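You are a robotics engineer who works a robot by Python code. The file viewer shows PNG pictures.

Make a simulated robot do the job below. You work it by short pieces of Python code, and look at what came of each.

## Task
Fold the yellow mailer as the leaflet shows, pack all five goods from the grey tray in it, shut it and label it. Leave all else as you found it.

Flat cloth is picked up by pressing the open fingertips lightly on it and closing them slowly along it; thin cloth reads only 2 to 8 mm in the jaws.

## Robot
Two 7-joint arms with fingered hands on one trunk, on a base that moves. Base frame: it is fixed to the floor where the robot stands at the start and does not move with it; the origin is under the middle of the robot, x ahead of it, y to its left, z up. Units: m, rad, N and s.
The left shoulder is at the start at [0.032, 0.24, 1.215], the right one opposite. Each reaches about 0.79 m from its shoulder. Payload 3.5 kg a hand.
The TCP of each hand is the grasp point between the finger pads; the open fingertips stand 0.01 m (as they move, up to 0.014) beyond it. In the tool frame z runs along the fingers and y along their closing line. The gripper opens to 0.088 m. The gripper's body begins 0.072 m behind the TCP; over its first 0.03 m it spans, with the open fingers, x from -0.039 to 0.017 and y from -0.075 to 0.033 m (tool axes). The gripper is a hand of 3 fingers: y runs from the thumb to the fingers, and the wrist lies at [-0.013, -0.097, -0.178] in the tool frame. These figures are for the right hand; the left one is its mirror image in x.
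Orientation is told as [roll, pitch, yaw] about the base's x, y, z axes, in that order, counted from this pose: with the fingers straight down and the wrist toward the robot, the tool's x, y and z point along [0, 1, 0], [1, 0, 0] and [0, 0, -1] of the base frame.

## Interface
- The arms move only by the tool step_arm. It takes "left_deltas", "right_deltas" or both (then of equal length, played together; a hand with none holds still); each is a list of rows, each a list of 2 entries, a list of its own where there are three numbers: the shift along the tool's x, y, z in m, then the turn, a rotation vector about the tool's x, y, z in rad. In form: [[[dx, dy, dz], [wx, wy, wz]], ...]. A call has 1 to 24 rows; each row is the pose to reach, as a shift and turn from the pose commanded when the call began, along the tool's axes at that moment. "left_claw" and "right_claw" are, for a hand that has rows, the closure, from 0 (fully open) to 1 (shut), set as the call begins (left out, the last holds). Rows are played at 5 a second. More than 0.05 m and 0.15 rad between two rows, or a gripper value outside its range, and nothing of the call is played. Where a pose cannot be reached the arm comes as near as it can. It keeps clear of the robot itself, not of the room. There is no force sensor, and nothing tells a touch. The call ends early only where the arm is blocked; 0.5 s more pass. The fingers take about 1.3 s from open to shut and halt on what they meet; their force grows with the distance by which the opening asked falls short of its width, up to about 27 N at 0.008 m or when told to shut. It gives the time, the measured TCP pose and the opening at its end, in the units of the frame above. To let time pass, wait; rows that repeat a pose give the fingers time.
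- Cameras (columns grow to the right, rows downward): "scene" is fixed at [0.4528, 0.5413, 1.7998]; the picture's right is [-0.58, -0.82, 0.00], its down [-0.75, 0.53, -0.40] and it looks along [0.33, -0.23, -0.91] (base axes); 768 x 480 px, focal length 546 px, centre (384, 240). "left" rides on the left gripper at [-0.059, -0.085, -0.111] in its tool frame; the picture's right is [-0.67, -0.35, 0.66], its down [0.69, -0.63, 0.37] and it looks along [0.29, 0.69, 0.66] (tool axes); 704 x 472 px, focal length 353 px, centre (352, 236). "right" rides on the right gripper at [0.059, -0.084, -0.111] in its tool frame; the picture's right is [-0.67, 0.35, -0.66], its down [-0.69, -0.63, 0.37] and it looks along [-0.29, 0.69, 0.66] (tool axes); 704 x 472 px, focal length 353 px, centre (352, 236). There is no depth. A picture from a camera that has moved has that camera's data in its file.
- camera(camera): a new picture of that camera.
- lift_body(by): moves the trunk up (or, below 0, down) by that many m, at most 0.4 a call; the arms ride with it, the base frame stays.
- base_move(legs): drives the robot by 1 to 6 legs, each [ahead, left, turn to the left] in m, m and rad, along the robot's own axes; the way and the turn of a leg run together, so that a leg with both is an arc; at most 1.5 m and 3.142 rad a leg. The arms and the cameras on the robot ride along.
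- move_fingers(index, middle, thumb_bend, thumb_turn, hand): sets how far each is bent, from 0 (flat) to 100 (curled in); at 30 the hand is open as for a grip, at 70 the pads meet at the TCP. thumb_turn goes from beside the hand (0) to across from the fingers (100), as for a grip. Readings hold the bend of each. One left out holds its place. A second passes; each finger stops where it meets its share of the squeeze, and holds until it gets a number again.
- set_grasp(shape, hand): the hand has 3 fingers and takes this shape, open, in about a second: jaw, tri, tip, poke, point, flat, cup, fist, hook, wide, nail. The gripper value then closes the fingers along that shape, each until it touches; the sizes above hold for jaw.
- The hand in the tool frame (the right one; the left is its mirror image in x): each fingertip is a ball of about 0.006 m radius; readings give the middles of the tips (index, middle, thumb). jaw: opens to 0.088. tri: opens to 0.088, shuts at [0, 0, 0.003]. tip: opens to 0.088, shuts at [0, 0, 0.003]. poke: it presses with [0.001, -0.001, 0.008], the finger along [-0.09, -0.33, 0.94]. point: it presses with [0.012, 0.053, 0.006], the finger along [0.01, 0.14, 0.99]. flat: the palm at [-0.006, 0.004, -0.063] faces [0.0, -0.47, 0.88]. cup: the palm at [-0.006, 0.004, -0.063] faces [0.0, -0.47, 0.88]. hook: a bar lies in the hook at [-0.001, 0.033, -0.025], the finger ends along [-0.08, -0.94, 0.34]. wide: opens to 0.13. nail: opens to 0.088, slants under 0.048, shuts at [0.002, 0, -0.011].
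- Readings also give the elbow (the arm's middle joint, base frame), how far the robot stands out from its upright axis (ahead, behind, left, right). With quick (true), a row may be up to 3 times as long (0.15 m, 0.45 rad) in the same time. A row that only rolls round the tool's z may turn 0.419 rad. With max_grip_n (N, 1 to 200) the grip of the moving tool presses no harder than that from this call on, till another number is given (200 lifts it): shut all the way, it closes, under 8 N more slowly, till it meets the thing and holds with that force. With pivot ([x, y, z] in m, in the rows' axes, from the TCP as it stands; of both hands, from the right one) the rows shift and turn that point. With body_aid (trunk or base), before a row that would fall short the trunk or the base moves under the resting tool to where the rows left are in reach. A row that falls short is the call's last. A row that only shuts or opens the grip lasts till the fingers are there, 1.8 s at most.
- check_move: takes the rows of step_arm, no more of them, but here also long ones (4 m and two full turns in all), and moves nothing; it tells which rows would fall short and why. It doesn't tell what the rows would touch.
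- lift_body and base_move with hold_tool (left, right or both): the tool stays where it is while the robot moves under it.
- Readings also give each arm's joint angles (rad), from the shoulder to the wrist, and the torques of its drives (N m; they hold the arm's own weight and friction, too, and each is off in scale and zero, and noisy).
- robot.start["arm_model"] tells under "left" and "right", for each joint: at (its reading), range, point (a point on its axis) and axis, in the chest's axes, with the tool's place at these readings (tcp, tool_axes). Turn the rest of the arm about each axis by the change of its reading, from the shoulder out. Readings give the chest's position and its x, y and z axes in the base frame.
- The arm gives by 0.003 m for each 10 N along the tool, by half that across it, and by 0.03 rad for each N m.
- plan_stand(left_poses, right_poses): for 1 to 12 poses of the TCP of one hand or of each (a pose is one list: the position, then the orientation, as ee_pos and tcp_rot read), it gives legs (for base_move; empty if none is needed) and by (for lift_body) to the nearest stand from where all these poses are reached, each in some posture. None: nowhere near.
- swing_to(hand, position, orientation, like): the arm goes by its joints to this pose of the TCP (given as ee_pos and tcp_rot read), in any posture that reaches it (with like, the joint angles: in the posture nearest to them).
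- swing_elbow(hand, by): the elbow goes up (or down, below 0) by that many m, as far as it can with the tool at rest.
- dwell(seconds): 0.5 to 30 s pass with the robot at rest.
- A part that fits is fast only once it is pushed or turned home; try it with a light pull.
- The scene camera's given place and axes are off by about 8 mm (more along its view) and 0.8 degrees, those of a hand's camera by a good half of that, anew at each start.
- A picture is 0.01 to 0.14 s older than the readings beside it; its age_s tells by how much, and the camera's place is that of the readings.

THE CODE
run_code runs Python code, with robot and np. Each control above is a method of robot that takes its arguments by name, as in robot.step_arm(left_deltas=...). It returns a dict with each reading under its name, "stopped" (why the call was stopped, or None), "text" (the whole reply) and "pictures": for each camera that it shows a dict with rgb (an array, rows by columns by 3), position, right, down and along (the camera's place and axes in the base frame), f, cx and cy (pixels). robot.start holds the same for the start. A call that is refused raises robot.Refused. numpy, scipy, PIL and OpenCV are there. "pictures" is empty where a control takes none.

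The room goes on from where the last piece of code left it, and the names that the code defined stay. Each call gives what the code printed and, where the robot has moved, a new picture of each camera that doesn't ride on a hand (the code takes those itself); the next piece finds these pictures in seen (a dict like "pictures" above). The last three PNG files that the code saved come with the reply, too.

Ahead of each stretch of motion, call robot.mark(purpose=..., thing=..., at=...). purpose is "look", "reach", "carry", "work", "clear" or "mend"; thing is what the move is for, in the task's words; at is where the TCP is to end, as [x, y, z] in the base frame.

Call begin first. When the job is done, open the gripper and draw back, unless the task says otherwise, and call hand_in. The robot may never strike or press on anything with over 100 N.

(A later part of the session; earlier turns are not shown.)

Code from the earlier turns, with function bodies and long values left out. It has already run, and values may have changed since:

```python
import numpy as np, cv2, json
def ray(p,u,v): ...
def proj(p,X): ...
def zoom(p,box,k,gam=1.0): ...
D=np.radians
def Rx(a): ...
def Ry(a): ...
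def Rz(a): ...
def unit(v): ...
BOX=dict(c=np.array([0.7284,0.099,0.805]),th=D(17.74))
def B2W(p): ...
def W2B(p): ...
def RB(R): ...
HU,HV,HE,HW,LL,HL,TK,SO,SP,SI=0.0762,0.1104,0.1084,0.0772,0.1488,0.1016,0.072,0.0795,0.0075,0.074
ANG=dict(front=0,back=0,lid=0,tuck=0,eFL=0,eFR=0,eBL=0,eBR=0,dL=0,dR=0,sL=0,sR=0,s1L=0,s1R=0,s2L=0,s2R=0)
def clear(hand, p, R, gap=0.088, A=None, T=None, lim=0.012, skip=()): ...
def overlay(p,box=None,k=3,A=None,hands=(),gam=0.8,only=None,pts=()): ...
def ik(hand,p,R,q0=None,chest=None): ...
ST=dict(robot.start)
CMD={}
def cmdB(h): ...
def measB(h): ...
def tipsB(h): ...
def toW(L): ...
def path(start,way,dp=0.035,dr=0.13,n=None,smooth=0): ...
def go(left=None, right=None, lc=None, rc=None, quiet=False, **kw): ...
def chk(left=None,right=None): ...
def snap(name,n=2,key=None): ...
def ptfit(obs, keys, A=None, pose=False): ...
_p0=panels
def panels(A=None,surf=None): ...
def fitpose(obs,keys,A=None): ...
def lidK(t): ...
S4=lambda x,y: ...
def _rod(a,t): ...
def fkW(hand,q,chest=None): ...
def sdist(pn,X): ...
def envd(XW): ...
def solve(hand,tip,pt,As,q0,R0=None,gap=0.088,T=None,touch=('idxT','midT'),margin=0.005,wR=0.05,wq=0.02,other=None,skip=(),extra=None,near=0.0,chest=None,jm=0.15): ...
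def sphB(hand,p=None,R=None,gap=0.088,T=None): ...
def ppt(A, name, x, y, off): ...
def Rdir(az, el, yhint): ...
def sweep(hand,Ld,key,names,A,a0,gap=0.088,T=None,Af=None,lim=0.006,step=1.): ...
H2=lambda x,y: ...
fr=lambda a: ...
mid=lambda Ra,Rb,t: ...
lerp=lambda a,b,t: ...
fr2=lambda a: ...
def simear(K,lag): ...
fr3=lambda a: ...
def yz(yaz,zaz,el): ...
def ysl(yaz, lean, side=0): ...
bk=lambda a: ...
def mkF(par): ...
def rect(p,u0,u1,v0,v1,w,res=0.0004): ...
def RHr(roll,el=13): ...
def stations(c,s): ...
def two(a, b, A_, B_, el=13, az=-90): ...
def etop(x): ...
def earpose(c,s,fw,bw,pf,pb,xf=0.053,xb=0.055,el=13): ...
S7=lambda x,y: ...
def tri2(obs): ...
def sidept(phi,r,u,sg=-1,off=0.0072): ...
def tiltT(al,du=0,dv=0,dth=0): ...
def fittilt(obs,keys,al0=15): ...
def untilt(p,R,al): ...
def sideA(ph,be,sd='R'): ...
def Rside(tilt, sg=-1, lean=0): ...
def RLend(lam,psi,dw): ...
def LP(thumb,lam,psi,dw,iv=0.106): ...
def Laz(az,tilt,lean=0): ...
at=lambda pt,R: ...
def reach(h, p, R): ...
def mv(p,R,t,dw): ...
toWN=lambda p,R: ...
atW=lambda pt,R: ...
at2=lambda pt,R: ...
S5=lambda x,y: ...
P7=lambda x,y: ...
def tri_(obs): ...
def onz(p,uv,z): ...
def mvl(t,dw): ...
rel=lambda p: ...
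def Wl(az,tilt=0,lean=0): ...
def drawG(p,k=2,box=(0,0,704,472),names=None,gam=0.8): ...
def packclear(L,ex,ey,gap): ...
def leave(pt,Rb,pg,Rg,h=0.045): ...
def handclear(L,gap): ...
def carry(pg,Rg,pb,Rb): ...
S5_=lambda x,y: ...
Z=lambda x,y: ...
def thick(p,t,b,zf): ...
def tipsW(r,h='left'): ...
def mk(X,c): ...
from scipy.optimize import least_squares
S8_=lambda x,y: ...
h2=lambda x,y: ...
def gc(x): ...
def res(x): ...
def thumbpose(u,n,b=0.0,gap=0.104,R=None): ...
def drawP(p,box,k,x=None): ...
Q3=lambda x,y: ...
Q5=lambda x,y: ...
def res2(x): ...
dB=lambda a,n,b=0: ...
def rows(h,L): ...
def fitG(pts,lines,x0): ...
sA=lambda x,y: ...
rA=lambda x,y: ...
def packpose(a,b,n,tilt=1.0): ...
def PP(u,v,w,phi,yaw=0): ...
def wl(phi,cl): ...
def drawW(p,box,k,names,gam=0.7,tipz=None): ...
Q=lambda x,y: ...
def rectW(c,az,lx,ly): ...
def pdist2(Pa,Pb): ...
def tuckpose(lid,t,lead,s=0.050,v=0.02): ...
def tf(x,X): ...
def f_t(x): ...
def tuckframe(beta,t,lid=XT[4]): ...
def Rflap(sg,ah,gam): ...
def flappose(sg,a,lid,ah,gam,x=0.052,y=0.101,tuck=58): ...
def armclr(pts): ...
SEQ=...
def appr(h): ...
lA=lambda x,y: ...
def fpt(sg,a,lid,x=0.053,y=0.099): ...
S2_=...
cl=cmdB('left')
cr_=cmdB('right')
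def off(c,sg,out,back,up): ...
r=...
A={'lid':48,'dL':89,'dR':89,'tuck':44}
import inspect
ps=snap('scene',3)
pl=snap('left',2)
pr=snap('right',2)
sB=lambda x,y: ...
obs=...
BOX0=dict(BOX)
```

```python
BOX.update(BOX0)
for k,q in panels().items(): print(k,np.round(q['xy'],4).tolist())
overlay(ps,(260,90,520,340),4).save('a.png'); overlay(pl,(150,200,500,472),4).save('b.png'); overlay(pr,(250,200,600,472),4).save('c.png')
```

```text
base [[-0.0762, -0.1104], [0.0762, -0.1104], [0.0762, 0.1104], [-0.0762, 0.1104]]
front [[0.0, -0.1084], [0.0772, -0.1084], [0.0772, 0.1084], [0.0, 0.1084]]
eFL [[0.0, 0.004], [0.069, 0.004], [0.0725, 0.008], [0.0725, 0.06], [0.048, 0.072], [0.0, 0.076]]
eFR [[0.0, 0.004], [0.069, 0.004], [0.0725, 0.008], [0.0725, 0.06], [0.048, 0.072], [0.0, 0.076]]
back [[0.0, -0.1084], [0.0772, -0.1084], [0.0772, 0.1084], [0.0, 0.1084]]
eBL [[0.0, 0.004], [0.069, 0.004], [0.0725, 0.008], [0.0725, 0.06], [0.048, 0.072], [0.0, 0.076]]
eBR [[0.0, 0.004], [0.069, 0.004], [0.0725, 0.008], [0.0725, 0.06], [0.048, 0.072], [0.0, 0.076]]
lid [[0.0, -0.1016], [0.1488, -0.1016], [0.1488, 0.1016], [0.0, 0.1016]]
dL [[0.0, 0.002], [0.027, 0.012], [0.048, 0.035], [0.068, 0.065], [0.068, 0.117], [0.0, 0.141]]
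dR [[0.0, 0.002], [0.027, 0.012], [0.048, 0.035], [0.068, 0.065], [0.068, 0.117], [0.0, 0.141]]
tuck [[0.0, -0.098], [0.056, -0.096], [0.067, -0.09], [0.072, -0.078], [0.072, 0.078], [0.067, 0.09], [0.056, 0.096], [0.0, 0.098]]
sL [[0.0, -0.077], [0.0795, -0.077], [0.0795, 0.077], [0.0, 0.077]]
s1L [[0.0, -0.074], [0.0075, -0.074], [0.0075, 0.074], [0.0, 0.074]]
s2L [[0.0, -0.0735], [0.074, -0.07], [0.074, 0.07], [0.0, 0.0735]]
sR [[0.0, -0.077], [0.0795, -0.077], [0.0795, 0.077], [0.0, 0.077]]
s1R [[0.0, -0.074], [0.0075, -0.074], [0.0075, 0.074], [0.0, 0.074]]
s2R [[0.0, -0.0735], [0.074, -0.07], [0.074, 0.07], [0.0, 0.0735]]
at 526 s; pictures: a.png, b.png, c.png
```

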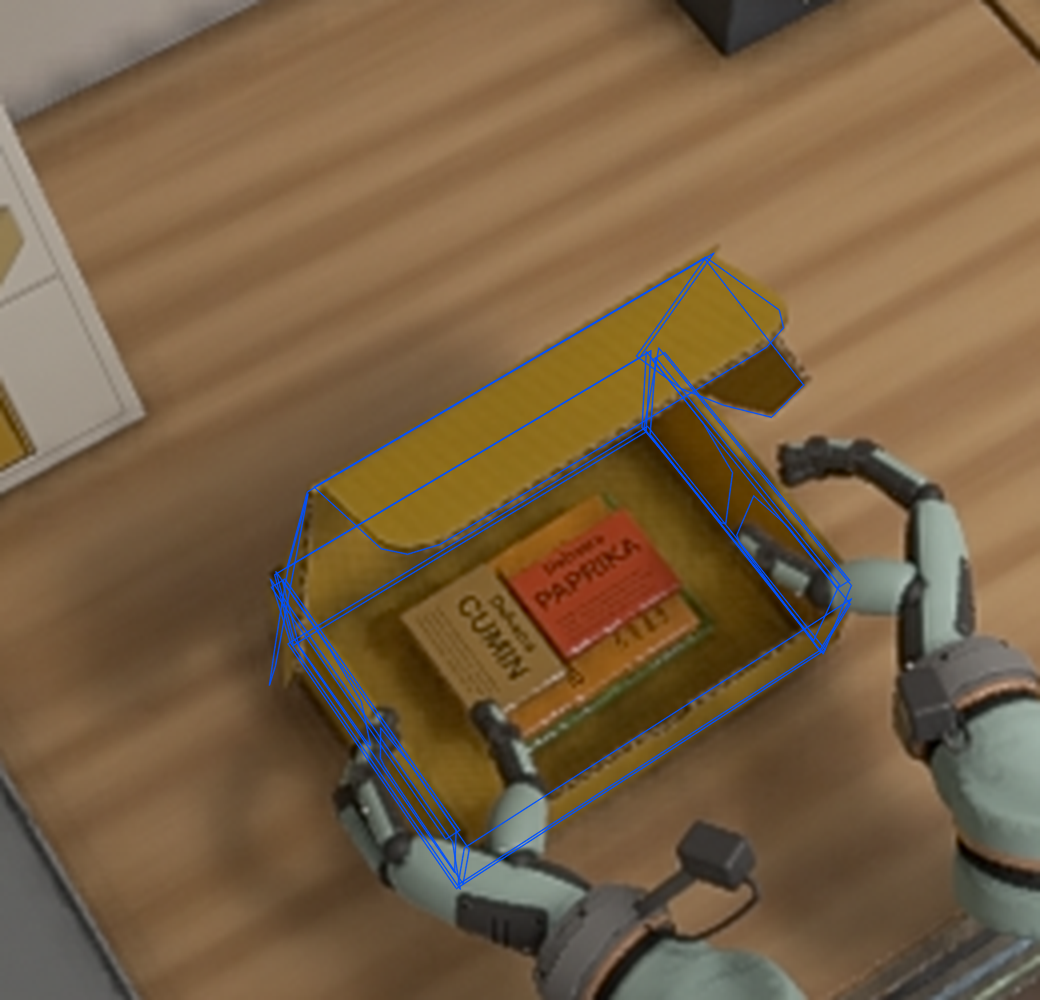

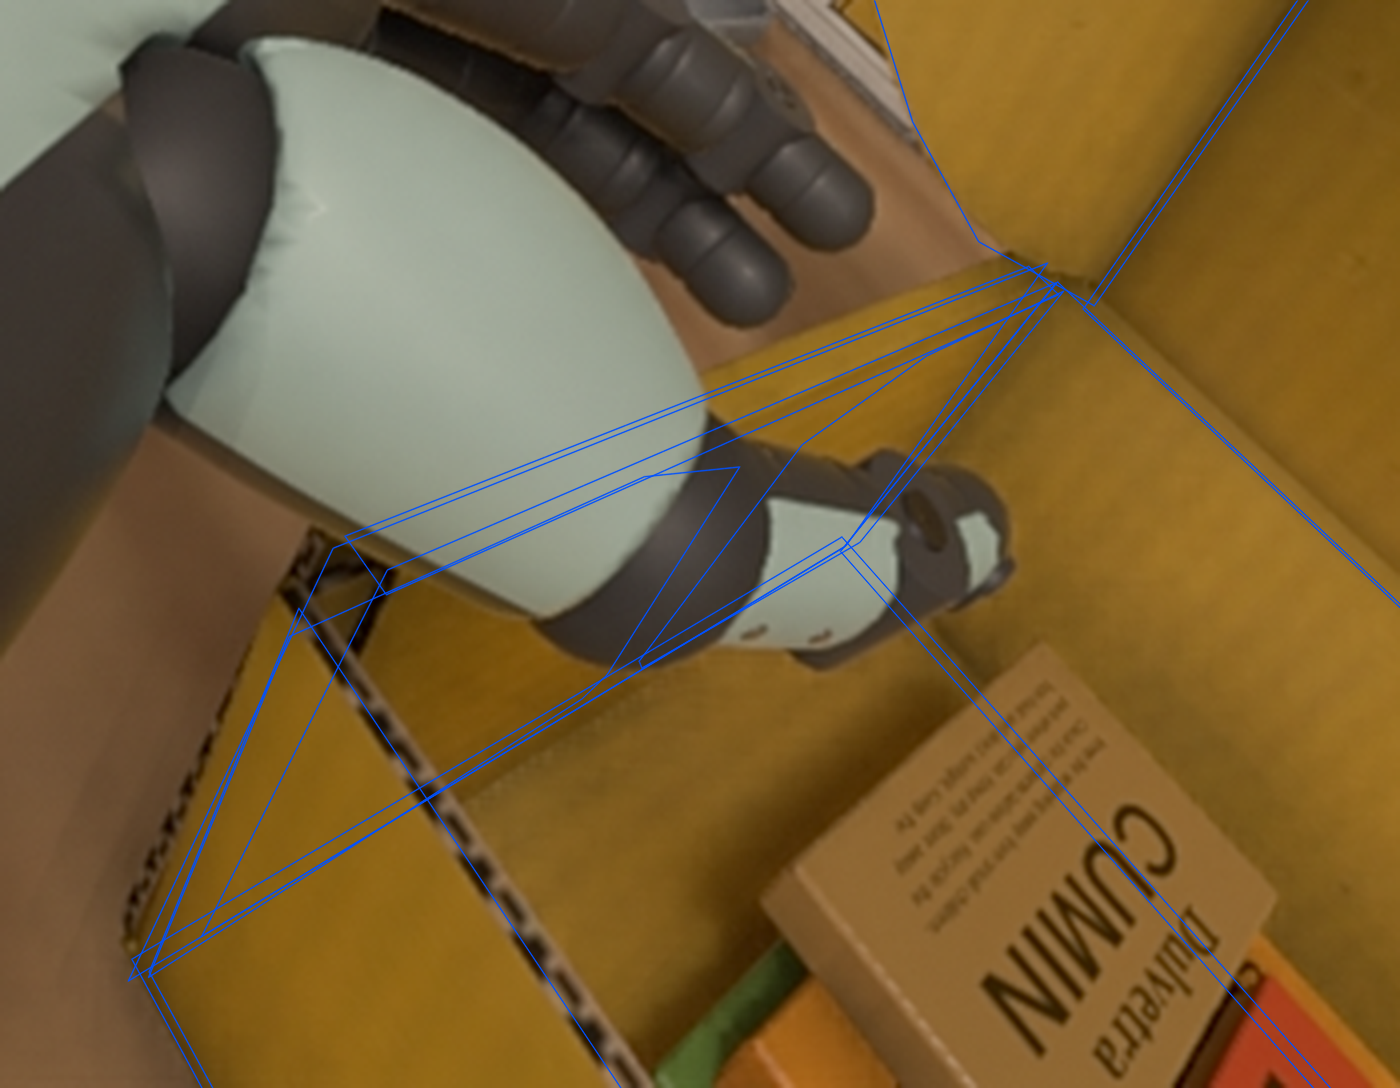

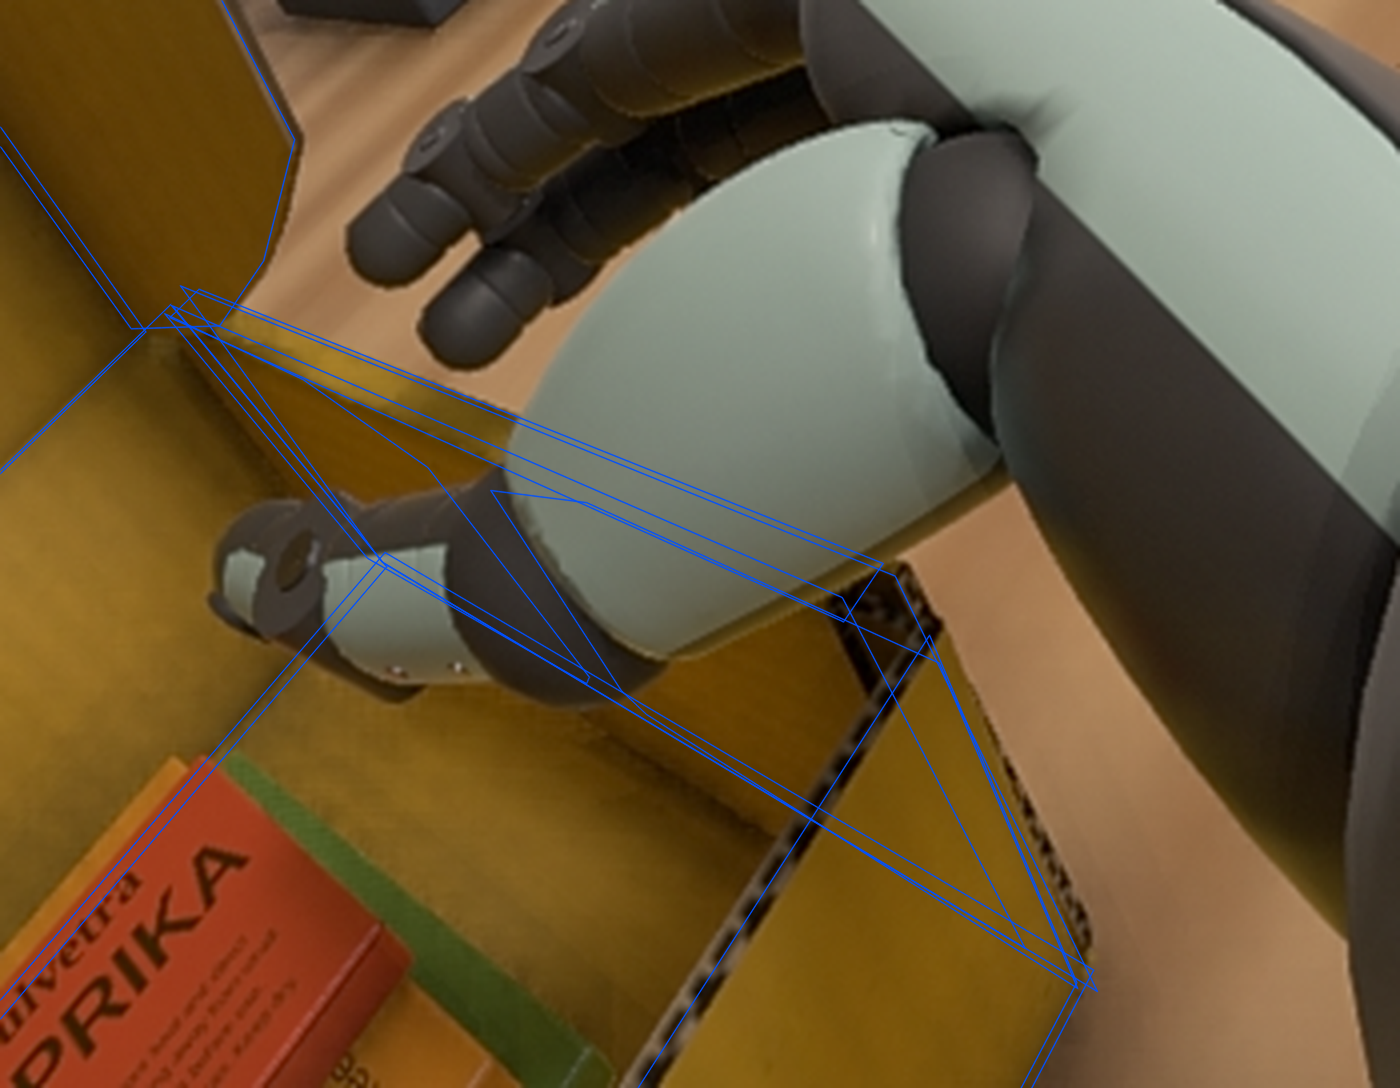

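```python
A=ptfit(obs,['lid','dL','dR']); ANG.update({k:round(float(A[k]),1) for k in ('lid','dL','dR')})
def triB(pairs):
    M=np.zeros((3,3));b=np.zeros(3)
    for p,uv in pairs:
        o,d=ray(p,*uv); d=unit(d); Q=np.eye(3)-np.outer(d,d); M+=Q; b+=Q@o
    return W2B(np.linalg.solve(M,b))
PN=panels()
for nm,pairs in (('dL',[(ps,sB(286,684)),(pl,h2(802,195))]),('dR',[(ps,sB(806,380)),(pr,h2(568,298))])):
    print(nm,triB(pairs),PN[nm]['pts'][4])
def ahof(a): return np.interp(a,[0,19,42,54,66,78,89,100],[16,29,41,46,51,56,60,64])
G={}
for h,sg,k in (('left',1,'dL'),('right',-1,'dR')):
    (p,R),A=flappose(sg,ANG[k],ANG['lid'],ahof(ANG[k]),30,tuck=45); d=PN[k]['d']
    pre=p+d*0.032
    G[h]=(p,R,pre)
    print(h,p,pre,cmdB(h)[0],clear(h,p,R,0.03),clear(h,pre,R,0.03)); print(ik(h,B2W(p),RB(R))[:2])
```

```text
{'lid': 18.7, 'dL': 47.7, 'dR': 75.6} res [-0.6  2.1 -0.4  0.8 -0.1  1.2  0.   0.9 -2.7 -4.3 -1.   1.8 -0.9  0.2 -1.5  9.4 -2.6 -0.5  0.2 -1.4 -1.3 -2.1]
dL [-0.008   0.1445  0.1752] [-0.0003  0.1462  0.1745]
dR [-0.0124 -0.119   0.1693] [-0.0146 -0.117   0.1705]
left [0.014  0.1378 0.164 ] [-0.0088  0.1594  0.1576] [-0.0344  0.0944  0.1064] {} {}
(array([ 0.6189,  0.5683, -0.3664,  2.2206,  0.5534, -1.6426,  2.4268]), 1.167903058367096e-05)
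right [ 0.0025 -0.1152  0.1608] [-0.0274 -0.1232  0.1525] [-0.0313 -0.0955  0.1064] {'dR': ('thu', 12)} {}
(array([ 0.587 ,  0.2376, -0.3617,  2.2068,  0.2832, -1.834 ,  2.392 ]), 9.648238862210159e-06)
at 526 s; pictures: none, as the robot has not moved
```

```python
ANG['dL']=51
PN=panels(); LS={}
for h,sg,k in (('left',1,'dL'),('right',-1,'dR')):
    (p,R),A=flappose(sg,ANG[k],ANG['lid'],ahof(ANG[k]),32,tuck=45); d=PN[k]['d']
    pre=p+d*0.036; G[h]=(p,R,pre)
    L=path(cmdB(h),[(pre,R),(p+d*0.018,R),(p,R)],dp=0.02,n=7,smooth=1); LS[h]=L
    for a,b in L: print(h,a,clear(h,a,b,0.03))
print(chk(toW(LS['left']),toW(LS['right'])))
```

```text
left [-0.0304  0.1075  0.1165] {}
left [-0.0263  0.1205  0.1267] {}
left [-0.0223  0.1336  0.1369] {'dL': ('idxT', 7)}
left [-0.0181  0.1459  0.1469] {'dL': ('idxT', 10)}
left [-0.0114  0.1516  0.155 ] {}
left [-0.0006  0.1462  0.16  ] {}
left [0.0122 0.1355 0.1635] {}
right [-0.0313 -0.1024  0.1172] {'dR': ('idxT', 10)}
right [-0.0312 -0.1092  0.128 ] {'dR': ('idxT', 9)}
right [-0.0312 -0.116   0.1388] {'dR': ('idxT', 11)}
right [-0.0287 -0.1208  0.1481] {}
right [-0.0208 -0.1211  0.1539] {}
right [-0.0094 -0.1184  0.1576] {}
right [ 0.0025 -0.1152  0.1609] {'dR': ('thu', 12)}
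every row is in reach
left fingertips at the last pose, as now bent (base frame): [[0.81, 0.421, 0.969], [0.805, 0.427, 0.957], [0.776, 0.394, 0.965]]
right fingertips at the last pose, as now bent (base frame): [[0.789, 0.145, 0.967], [0.783, 0.141, 0.955], [0.763, 0.18, 0.963]]
at 526 s; pictures: scene
```

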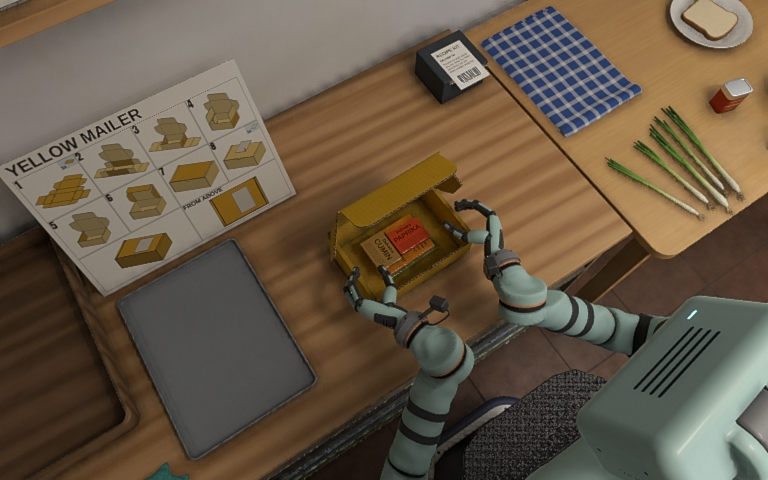

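```python
for h,sg,k in (('left',1,'dL'),('right',-1,'dR')):
    p,R,_=G[h]; d=PN[k]['d']; pre=p+d*(0.045 if sg>0 else 0.038)
    LS[h]=path(cmdB(h),[(pre,R),(p+d*0.018,R),(p,R)],dp=0.02,n=7,smooth=1)
    print(h,[clear(h,a,b,0.03) for a,b in LS[h]])
robot.mark(purpose='mend',thing='dust flaps of the yellow mailer',at=B2W(G['left'][0]).tolist())
go(toW(LS['left']),toW(LS['right']))
ps=snap('scene',2); pl=snap('left',2); pr=snap('right',2)
overlay(ps,(260,90,520,340),4,only=['dL','dR','lid']).save('a.png'); overlay(pl,None,2,only=['dL','lid']).save('b.png'); overlay(pr,None,2,only=['dR','lid']).save('c.png')
```

```text
left [{}, {}, {}, {}, {}, {}, {}]
right [{'dR': ('idxT', 11)}, {'dR': ('idxT', 10)}, {'dR': ('idxT', 12)}, {}, {}, {}, {'dR': ('thu', 12)}]
t 528.7 ["left joints allow a turn about the tool's z of: [5.76, -0.698]", "right joints allow a turn about the tool's z of: [0.524, -5.934]"]
left B [0.0139 0.136  0.164 ] err mm [1.8 0.5 0.5] deg [0.2 0.1 0.1] gap 0.0297 bend [56.0, 56.0, 57.0, 100.0] q [ 0.6   0.38 -0.26  2.22  0.53 -1.76  2.27]
right B [ 0.0015 -0.1148  0.161 ] err mm [-1.1  0.4  0.1] deg [-0.1 -0.2  0.1] gap 0.03 bend [57.0, 57.0, 56.0, 100.0] q [ 0.6   0.22 -0.35  2.21  0.31 -1.89  2.37]
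at 529 s; pictures: scene, a.png, b.png, c.png
```

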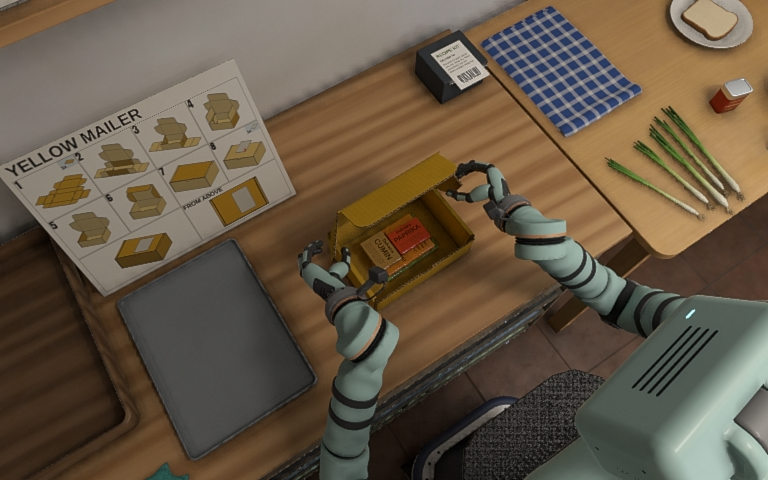

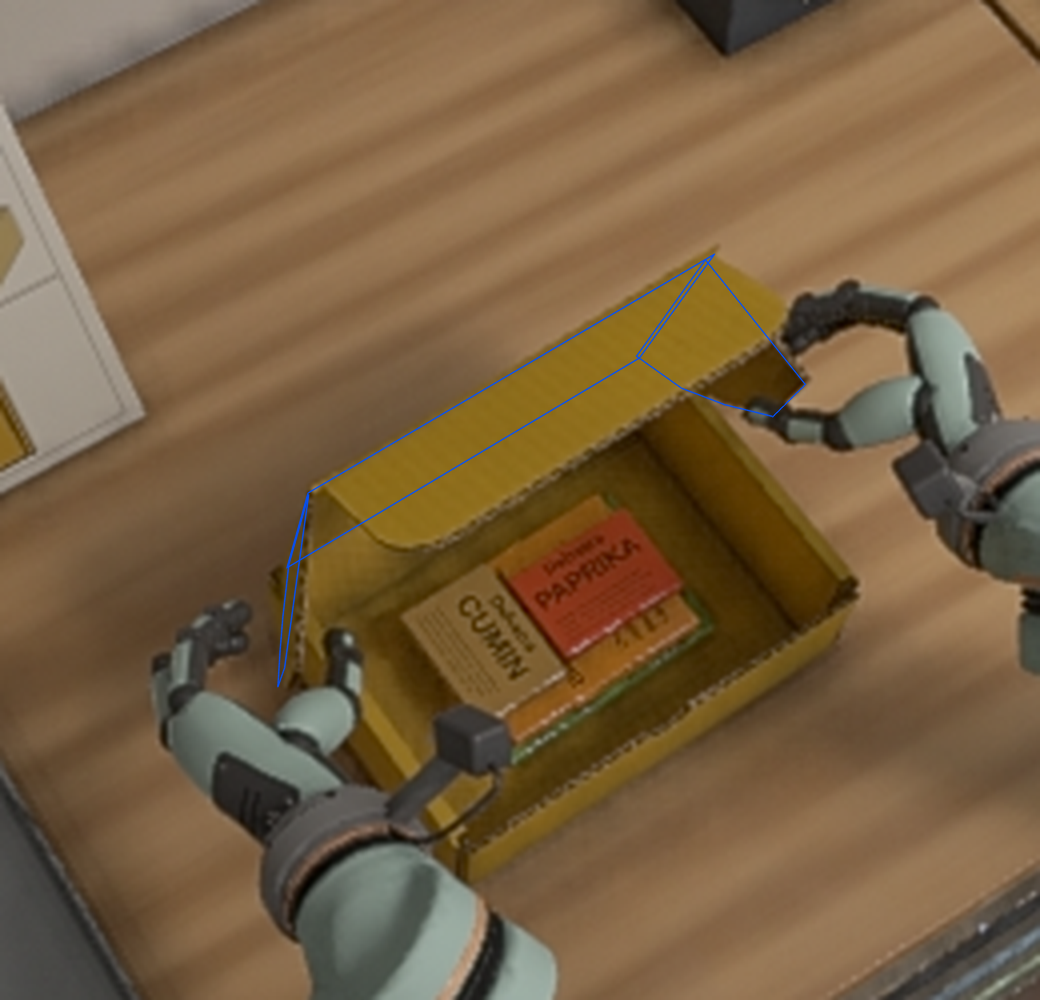

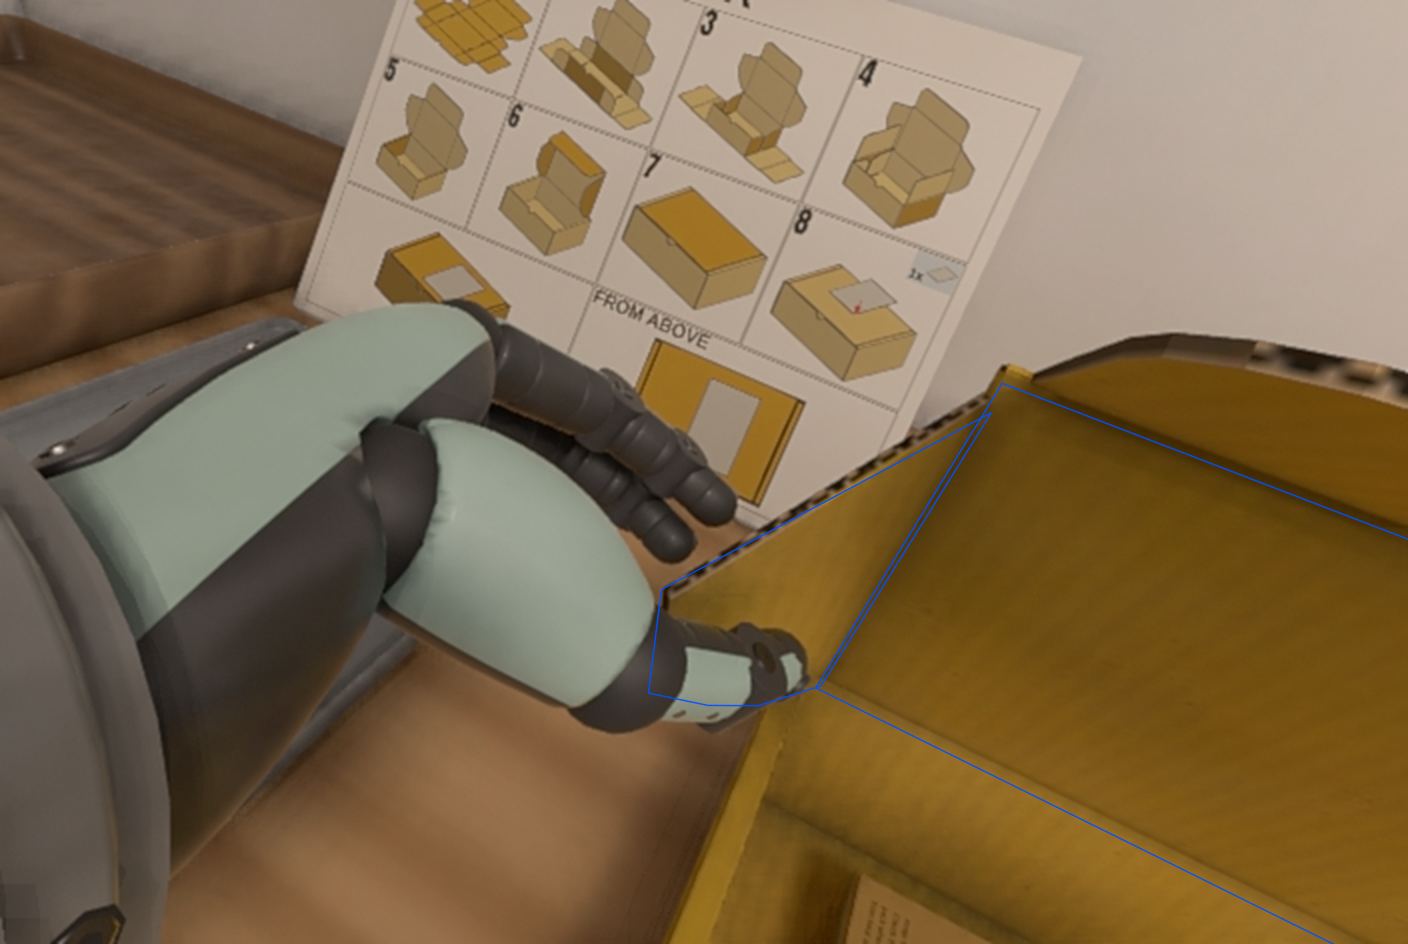

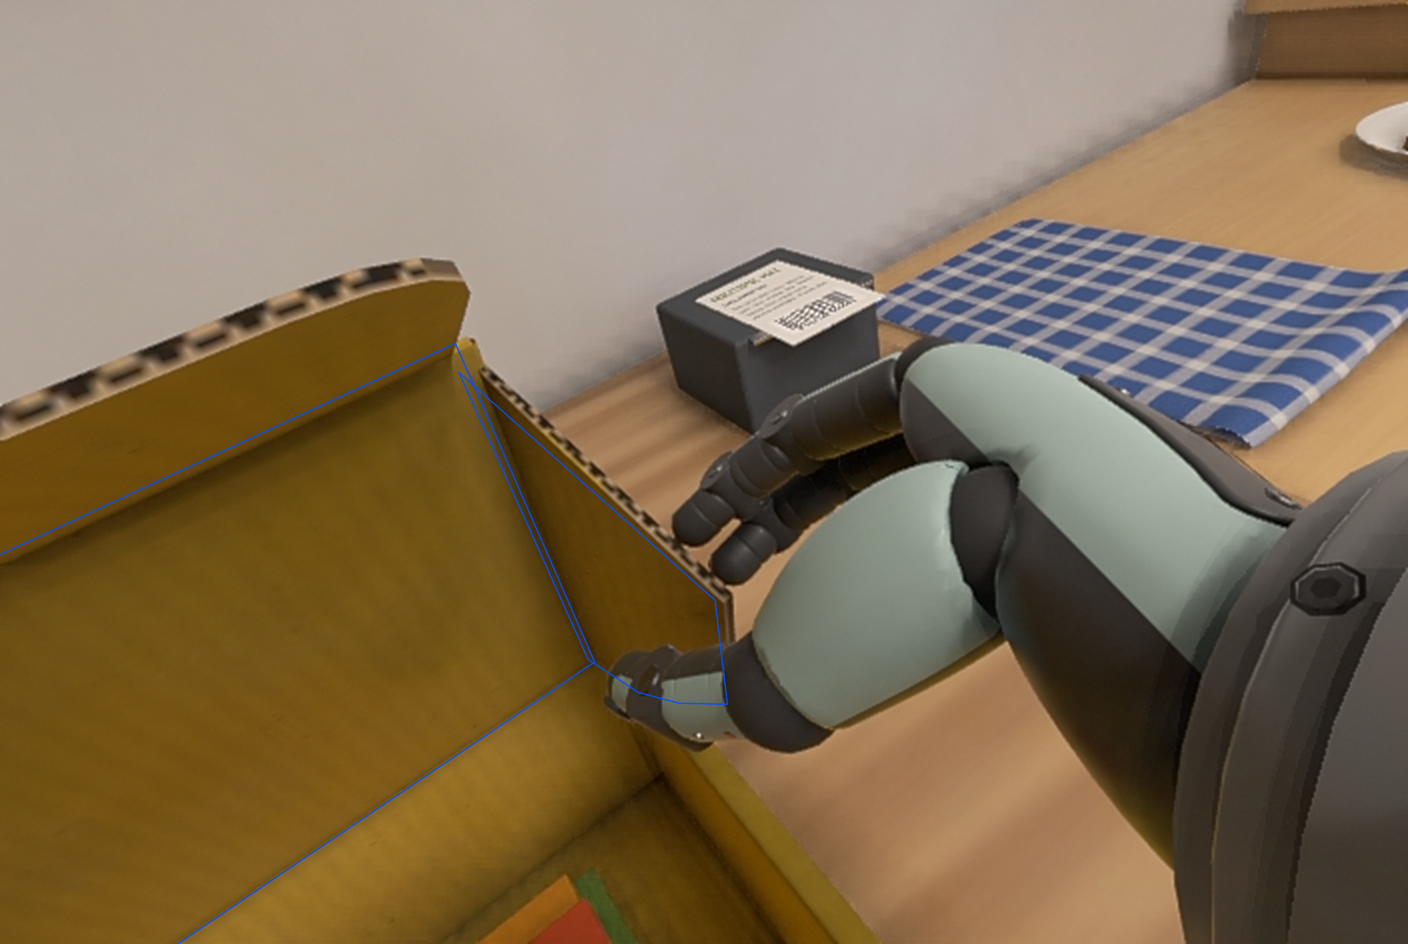

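```python
print(S2_)
robot.mark(purpose='work',thing='dust flaps of the yellow mailer',at=B2W(flappose(1,106,11,64,36)[0][0]).tolist())
go([CMD['left']],[CMD['right']],lc=1,rc=1,max_grip_n=9)
print(ST['left_fingertips'],ST['right_fingertips'])
SL=[(53,14,44,34),(60,10,48,36),(72,8.5,53,38),(85,8,58,38),(97,8,62,38),(105,9,64,37),(106,13,64,35)]
SR=[(78,14,56,34),(82,10,57,36),(88,8.5,59,38),(94,8,61,38),(100,8,63,38),(105,9,64,37),(106,13,64,35)]
LS={'left':[flappose(1,*s,tuck=45)[0] for s in SL],'right':[flappose(-1,*s,tuck=45)[0] for s in SR]}
for h,sg,S in (('left',1,SL),('right',-1,SR)):
    for s,(p,R) in zip(S,LS[h]):
        A={'lid':s[1],'dL':min(s[0],99),'dR':min(s[0],99),'tuck':45}
        print(h,s,p,clear(h,p,R,0.002,A=A,skip=('dL','dR')))
print(chk(toW(LS['left']),toW(LS['right'])))
```

```text
[(96, 1.5, 62, 37), (99.5, 3, 62, 35), (99.5, 9, 63, 32), (99.5, 16, 64, 29), (99.5, 24, 65, 26), (99.5, 32, 65, 23), (99.5, 40, 65, 20), (99.5, 47, 65, 17), (99.5, 52, 65, 15)]
t 530.7 ["left joints allow a turn about the tool's z of: [5.76, -0.698]", "right joints allow a turn about the tool's z of: [0.524, -5.934]"]
left B [0.0139 0.1363 0.1639] err mm [1.8 0.8 0.4] deg [0.1 0.1 0.2] gap 0.0002 bend [70.0, 71.0, 68.0, 100.0] q [ 0.6   0.38 -0.26  2.22  0.53 -1.76  2.27]
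right B [ 0.0016 -0.1153  0.1607] err mm [-1.  -0.1 -0.2] deg [-0.3 -0.2  0.1] gap 0.0014 bend [70.0, 70.0, 69.0, 100.0] q [ 0.6   0.22 -0.35  2.21  0.31 -1.89  2.38]
[[-0.0063, 0.0022, 0.0031], [0.009, 0.004, 0.0021], [0.0006, -0.0092, 0.0029]] [[0.0044, 0.0056, 0.0036], [-0.009, 0.0035, 0.0037], [0.0011, -0.0071, 0.0023]]
left (53, 14, 44, 34) [0.0185 0.134  0.1685] {}
left (60, 10, 48, 36) [0.0215 0.1285 0.1722] {}
left (72, 8.5, 53, 38) [0.0196 0.1183 0.1733] {}
left (85, 8, 58, 38) [0.0181 0.1066 0.1736] {}
left (97, 8, 62, 38) [0.0184 0.0955 0.1737] {}
left (105, 9, 64, 37) [0.0181 0.0884 0.1727] {}
left (106, 13, 64, 35) [0.0117 0.0875 0.1682] {}
right (78, 14, 56, 34) [ 0.0092 -0.113   0.1668] {}
right (82, 10, 57, 36) [ 0.0151 -0.1093  0.1714] {}
right (88, 8.5, 59, 38) [ 0.0171 -0.1038  0.1731] {}
right (94, 8, 61, 38) [ 0.0181 -0.0983  0.1736] {}
right (100, 8, 63, 38) [ 0.0188 -0.0928  0.1737] {}
right (105, 9, 64, 37) [ 0.0181 -0.0884  0.1727] {}
right (106, 13, 64, 35) [ 0.0117 -0.0875  0.1682] {}
every row is in reach
left fingertips at the last pose, as now bent (base frame): [[0.795, 0.362, 0.975], [0.788, 0.368, 0.963], [0.787, 0.354, 0.97]]
right fingertips at the last pose, as now bent (base frame): [[0.791, 0.184, 0.974], [0.783, 0.183, 0.962], [0.783, 0.195, 0.972]]
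at 531 s; pictures: scene
```

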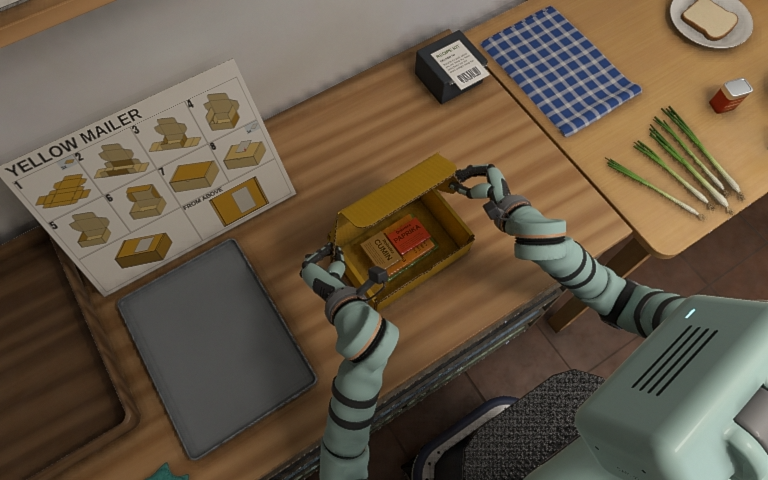

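```python
SL=[(53,14,44,34),(60,10,48,36),(72,8,53,38),(85,7.5,58,38),(96,7.5,62,37),(104,9,64,36)]
SR=[(78,14,56,34),(82,10,57,36),(88,8,59,38),(94,7.5,61,38),(99,7.5,63,37),(104,9,64,36)]
LS={'left':[flappose(1,*s,tuck=45)[0] for s in SL],'right':[flappose(-1,*s,tuck=45)[0] for s in SR]}
go(toW(LS['left']),toW(LS['right']))
print(ST['left_fingertips'],ST['right_fingertips'])
ANG.update(lid=9,dL=100,dR=100,tuck=45)
ps=snap('scene',2); pl=snap('left',2); pr=snap('right',2)
overlay(ps,(260,90,520,340),4,only=['dL','dR','lid','front']).save('a.png'); overlay(pl,None,2,only=['dL','lid']).save('b.png'); overlay(pr,None,2,only=['dR','lid']).save('c.png')
```

```text
t 532.3 ["left joints allow a turn about the tool's z of: [6.283, -0.349]", "right joints allow a turn about the tool's z of: [0.349, -6.283]"]
left B [0.0179 0.0937 0.1711] err mm [ 0.2  4.5 -1.5] deg [0.6 0.1 0.8] gap 0.0005 bend [64.0, 72.0, 68.0, 99.0] q [ 0.75  0.06 -0.4   2.06  0.22 -2.21  2.57]
right B [ 0.0189 -0.0933  0.1742] err mm [ 1.  -4.1  1.6] deg [-0.3  0.  -1.2] gap 0.0022 bend [65.0, 69.0, 68.0, 100.0] q [ 0.75  0.07 -0.39  2.06  0.24 -2.18  2.55]
[[-0.0081, 0.0066, 0.0057], [0.0087, 0.0039, 0.0004], [-0.0036, -0.0075, 0.0016]] [[0.0053, 0.01, 0.0035], [-0.0085, 0.006, 0.0041], [0.0032, -0.0069, 0.0024]]
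at 532 s; pictures: scene, a.png, b.png, c.png
```

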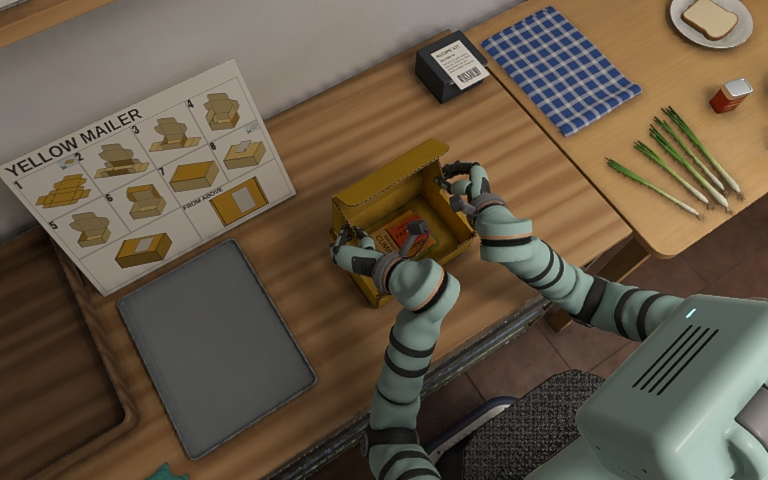

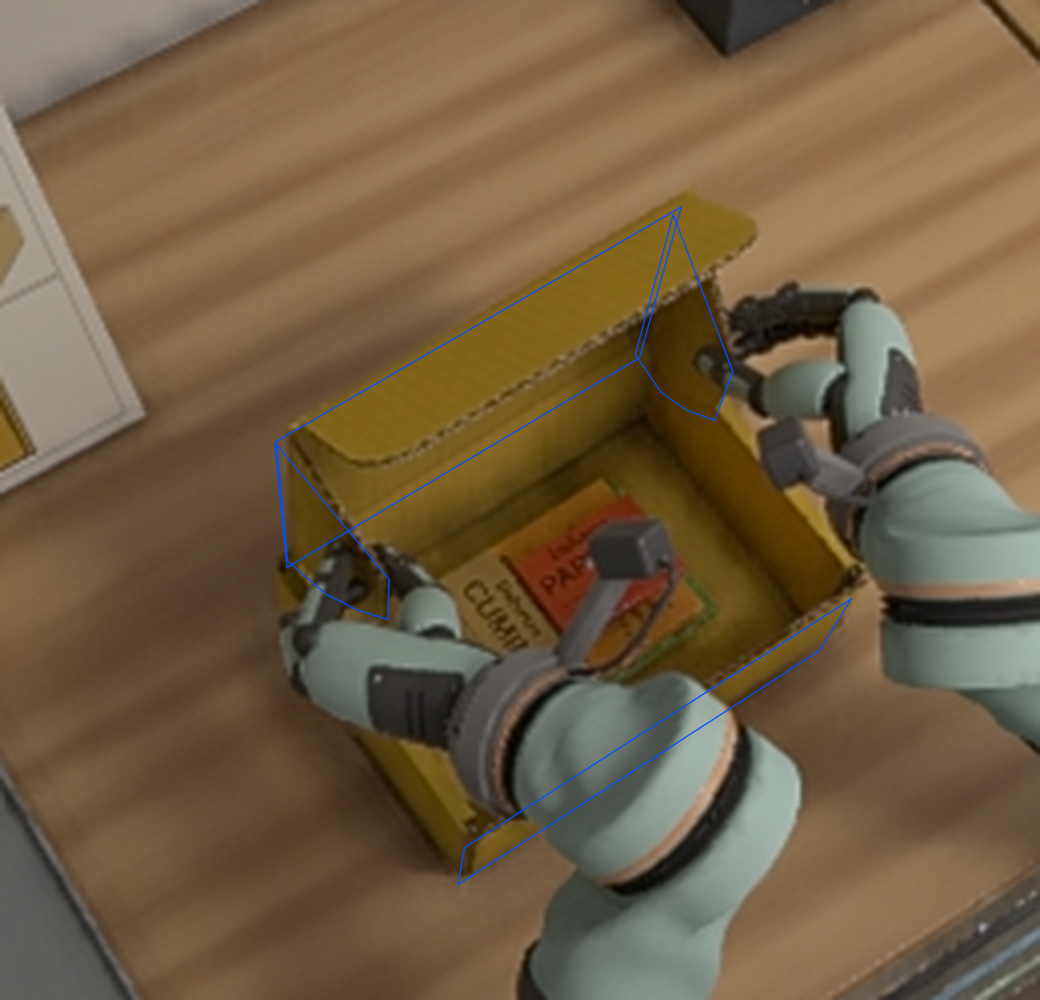

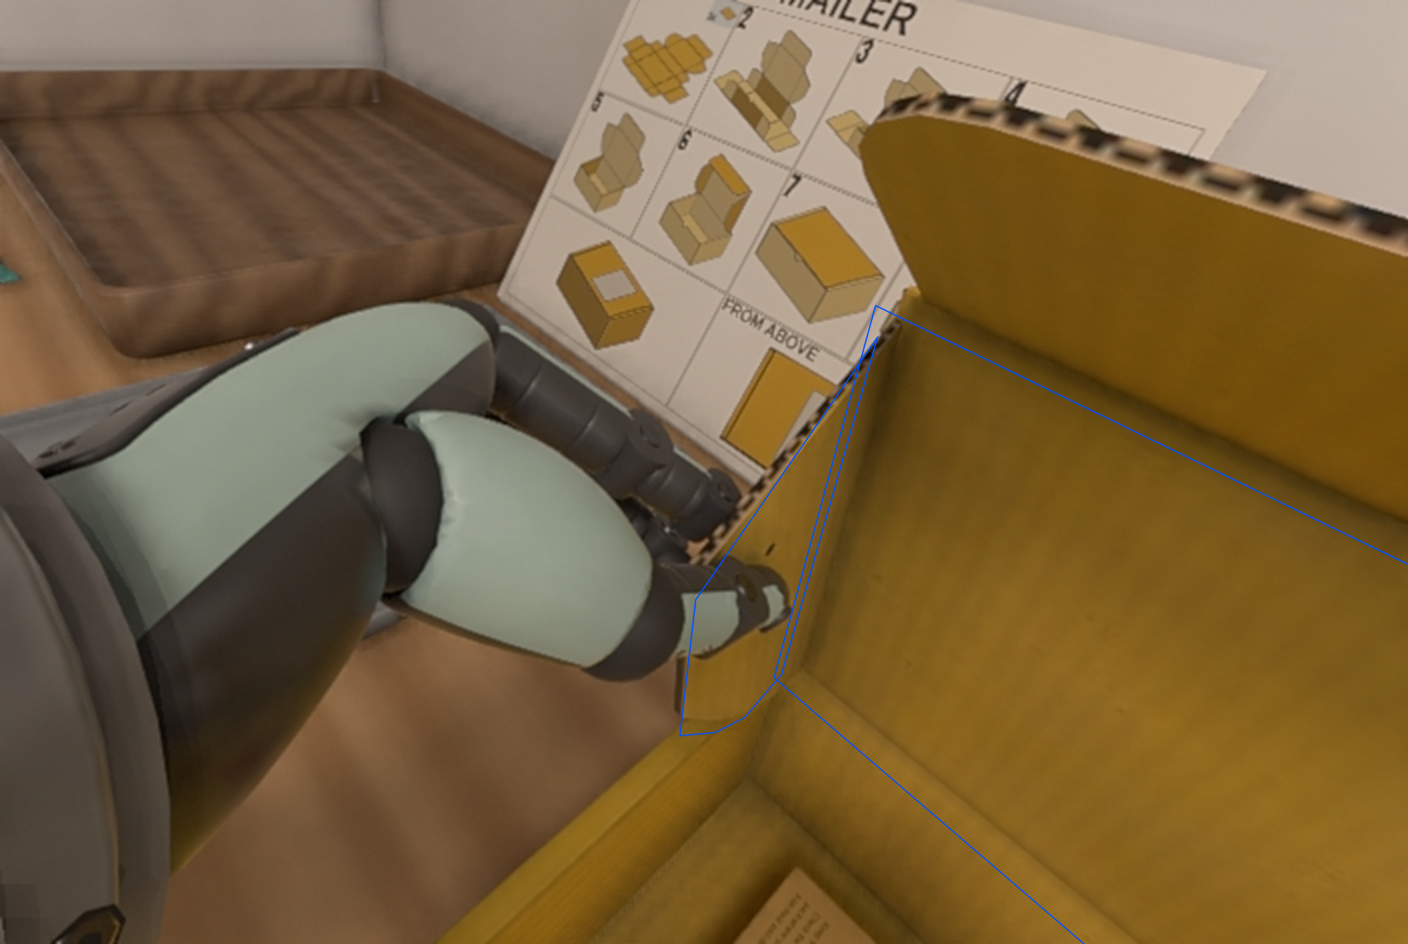

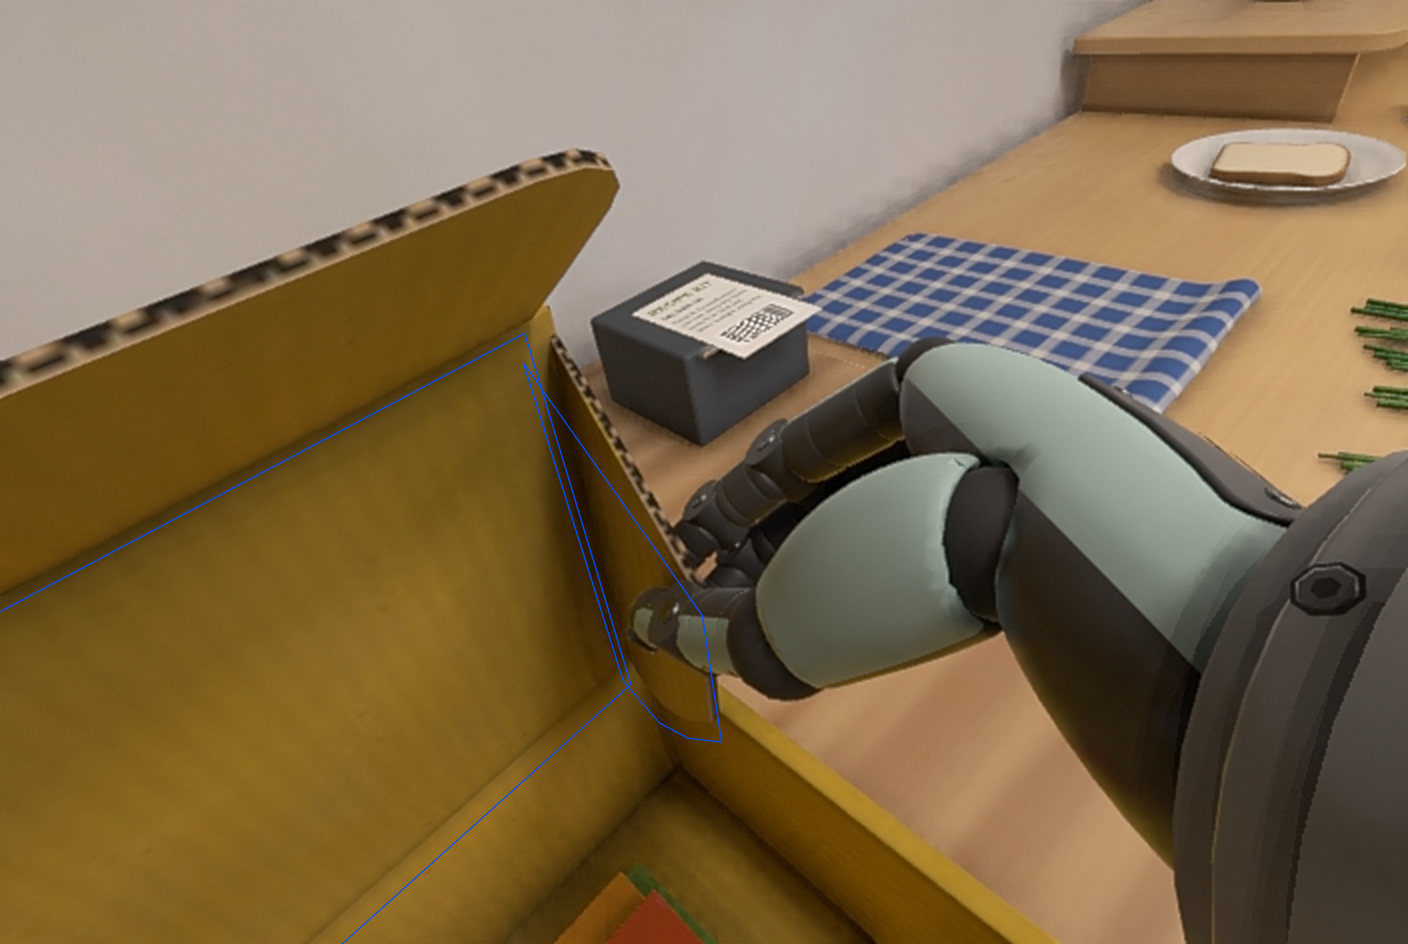

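```python
def fit6(obs,keys,A=None,apply=False,free=(1,1,1,1)):
    A0=dict(ANG,**(A or {})); nk=len(keys); piv=np.array([0.0762,0,-0.0018])
    def T(x,X):
        du,dv,dth,ti=x[nk:]; pv=piv if ti>=0 else piv*[-1,1,1]
        X=Ry(D(ti))@(X-pv)+pv; return Rz(D(dth))@X+[du*1e-3,dv*1e-3,0]
    def f(x):
        a=dict(A0,**dict(zip(keys,x))); PN=panels(a); r=[]
        for vw,pn,xy,uv in obs:
            q=PN[pn]; X=q['o']+q['d']*xy[0]+q['e']*xy[1]; W=B2W(T(x,X))
            r+=list((proj(vw,W)-uv)*np.linalg.norm(W-vw['position'])/vw['f']*1000/(1.5 if vw['name']=='scene' else 1))
        return np.r_[r,(x[:nk]-[A0[k] for k in keys])*0.03,x[nk:]*np.where(free,0.03,100)]
    r=least_squares(f,[A0[k] for k in keys]+[0,0,0,0.1],loss='soft_l1'); x=r.x
    print(dict(zip(list(keys)+['du','dv','dth','tilt'],np.round(x,1).tolist())),'res',np.round(r.fun[:2*len(obs)],1))
    if apply:
        BOX.update(c=B2W([x[nk]*1e-3,x[nk+1]*1e-3,0]),th=BOX['th']+D(x[nk+2])); ANG.update(dict(A0,**dict(zip(keys,np.round(x,1).tolist()))))
    return x
for k in ('front','base'): q=panels()[k]; print(k,q['o'],q['d'],q['e'])
obs=[(ps,'lid',(LL,-HL),sB(690,192)),(ps,'lid',(LL,HL),sB(293,424)),(ps,'front',(.0772,-.1084),sB(860,577)),(ps,'front',(0,.1084),sB(468,876)),
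(pl,'lid',(LL,HL),h2(908,292)),(pl,'dL',(.068,.065),h2(679,712)),(pl,'dL',(.068,.117),h2(688,564)),(pl,'base',(.0762,.1035),h2(750,778)),
(pr,'lid',(LL,-HL),h2(543,312)),(pr,'dR',(.068,.117),h2(696,582)),(pr,'dR',(.068,.065),h2(711,720)),(pr,'base',(.0762,-.1035),h2(680,765))]
x=fit6(obs,['lid','dL','dR'])
```

```text
front [-0.0746  0.     -0.0015] [-0.0924  0.      0.9957] [0. 1. 0.]
base [0. 0. 0.] [1. 0. 0.] [0. 1. 0.]
{'lid': 7.2, 'dL': 91.6, 'dR': 104.0, 'du': 4.8, 'dv': -6.2, 'dth': 0.1, 'tilt': -1.9} res [ 0.4 -0.5 -2.3  0.6 -0.3  3.6 -1.3 -2.   1.   0.5 -1.1  0.2  0.   1.1 -0.   2.3 -1.6 -2.8 -0.5  0.9  0.9 -0.1 -0.6 -0.2]
at 532 s; pictures: none, as the robot has not moved
```

```python
x=fit6(obs,['lid','dL','dR'],free=(1,1,1,0),apply=True)
PN=panels()
for h,k in (('left','dL'),('right','dR')):
    q=PN[k]; T=tipsB(h)-q['o']; print(h,np.round(np.stack([T@q['d'],T@q['e'],T@q['n']],1),4), cmdB(h)[0])
HG=PN['lid']['o']; print(HG)
def rotlid(p,dl): return HG+Ry(-D(dl))@(p-HG)
STEPS=[(2,.002,35),(8,.0025,33),(15,.0025,30),(23,.002,26),(31,.0005,22),(38,-.001,19),(44,-.002,16)]
LS={}
for h,sg in (('left',1),('right',-1)):
    p0=cmdB(h)[0]; L=[]
    for dl,sq,gam in STEPS:
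        p=rotlid(p0,dl)-np.array([0,sg*sq,0]); R=Rflap(sg,64.5,gam); L.append((p,R))
        print(h,dl,p,clear(h,p+[0,sg*.004,0],R,0.002,A={'lid':ANG['lid']+dl},skip=('dL','dR')))
    LS[h]=L
print(chk(toW(LS['left']),toW(LS['right'])))
```

```text
{'lid': 9.3, 'dL': 88.6, 'dR': 103.5, 'du': 5.8, 'dv': -7.8, 'dth': 0.4, 'tilt': -0.0} res [-0.8 -0.7 -2.3  0.4 -1.   0.7 -0.5 -3.   1.9  5.5 -1.1  0.1 -0.1  2.4  0.5  5.6 -1.1  0.7 -0.6  1.5  0.6 -0.9  0.2  0.5]
left [[ 0.0457  0.1043 -0.0022]
 [ 0.0608  0.0954 -0.0056]
 [ 0.057   0.1042  0.0082]] [0.0126 0.097  0.1726]
right [[ 0.0482  0.1066 -0.0035]
 [ 0.0578  0.0961 -0.0054]
 [ 0.0604  0.1065  0.0085]] [ 0.0114 -0.0815  0.1726]
[0.0789 0.     0.0753]
left 2 [0.0092 0.095  0.1703] {}
left 8 [-0.0003  0.0945  0.1625] {}
left 15 [-0.0104  0.0945  0.1521] {}
left 23 [-0.0202  0.095   0.139 ] {}
left 31 [-0.0281  0.0965  0.1246] {}
left 38 [-0.0333  0.098   0.1112] {}
left 44 [-0.0364  0.099   0.0992] {'eFL': ('midT', 9), 'sL': ('midT', 6), 's1L': ('midT', 7), 's2L': ('midT', 6)}
right 2 [ 0.0081 -0.0795  0.1702] {}
right 8 [-0.0014 -0.079   0.1623] {}
right 15 [-0.0114 -0.079   0.1519] {}
right 23 [-0.0212 -0.0795  0.1385] {}
right 31 [-0.029 -0.081  0.124] {}
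right 38 [-0.0342 -0.0825  0.1105] {}
right 44 [-0.0372 -0.0835  0.0984] {'eFR': ('mid', 10), 'sR': ('mid', 8), 's1R': ('mid', 8), 's2R': ('mid', 7)}
every row is in reach
left fingertips at the last pose, as now bent (base frame): [[0.755, 0.371, 0.909], [0.746, 0.371, 0.893], [0.745, 0.359, 0.906]]
right fingertips at the last pose, as now bent (base frame): [[0.75, 0.178, 0.906], [0.744, 0.18, 0.893], [0.74, 0.192, 0.905]]
at 532 s; pictures: scene
```

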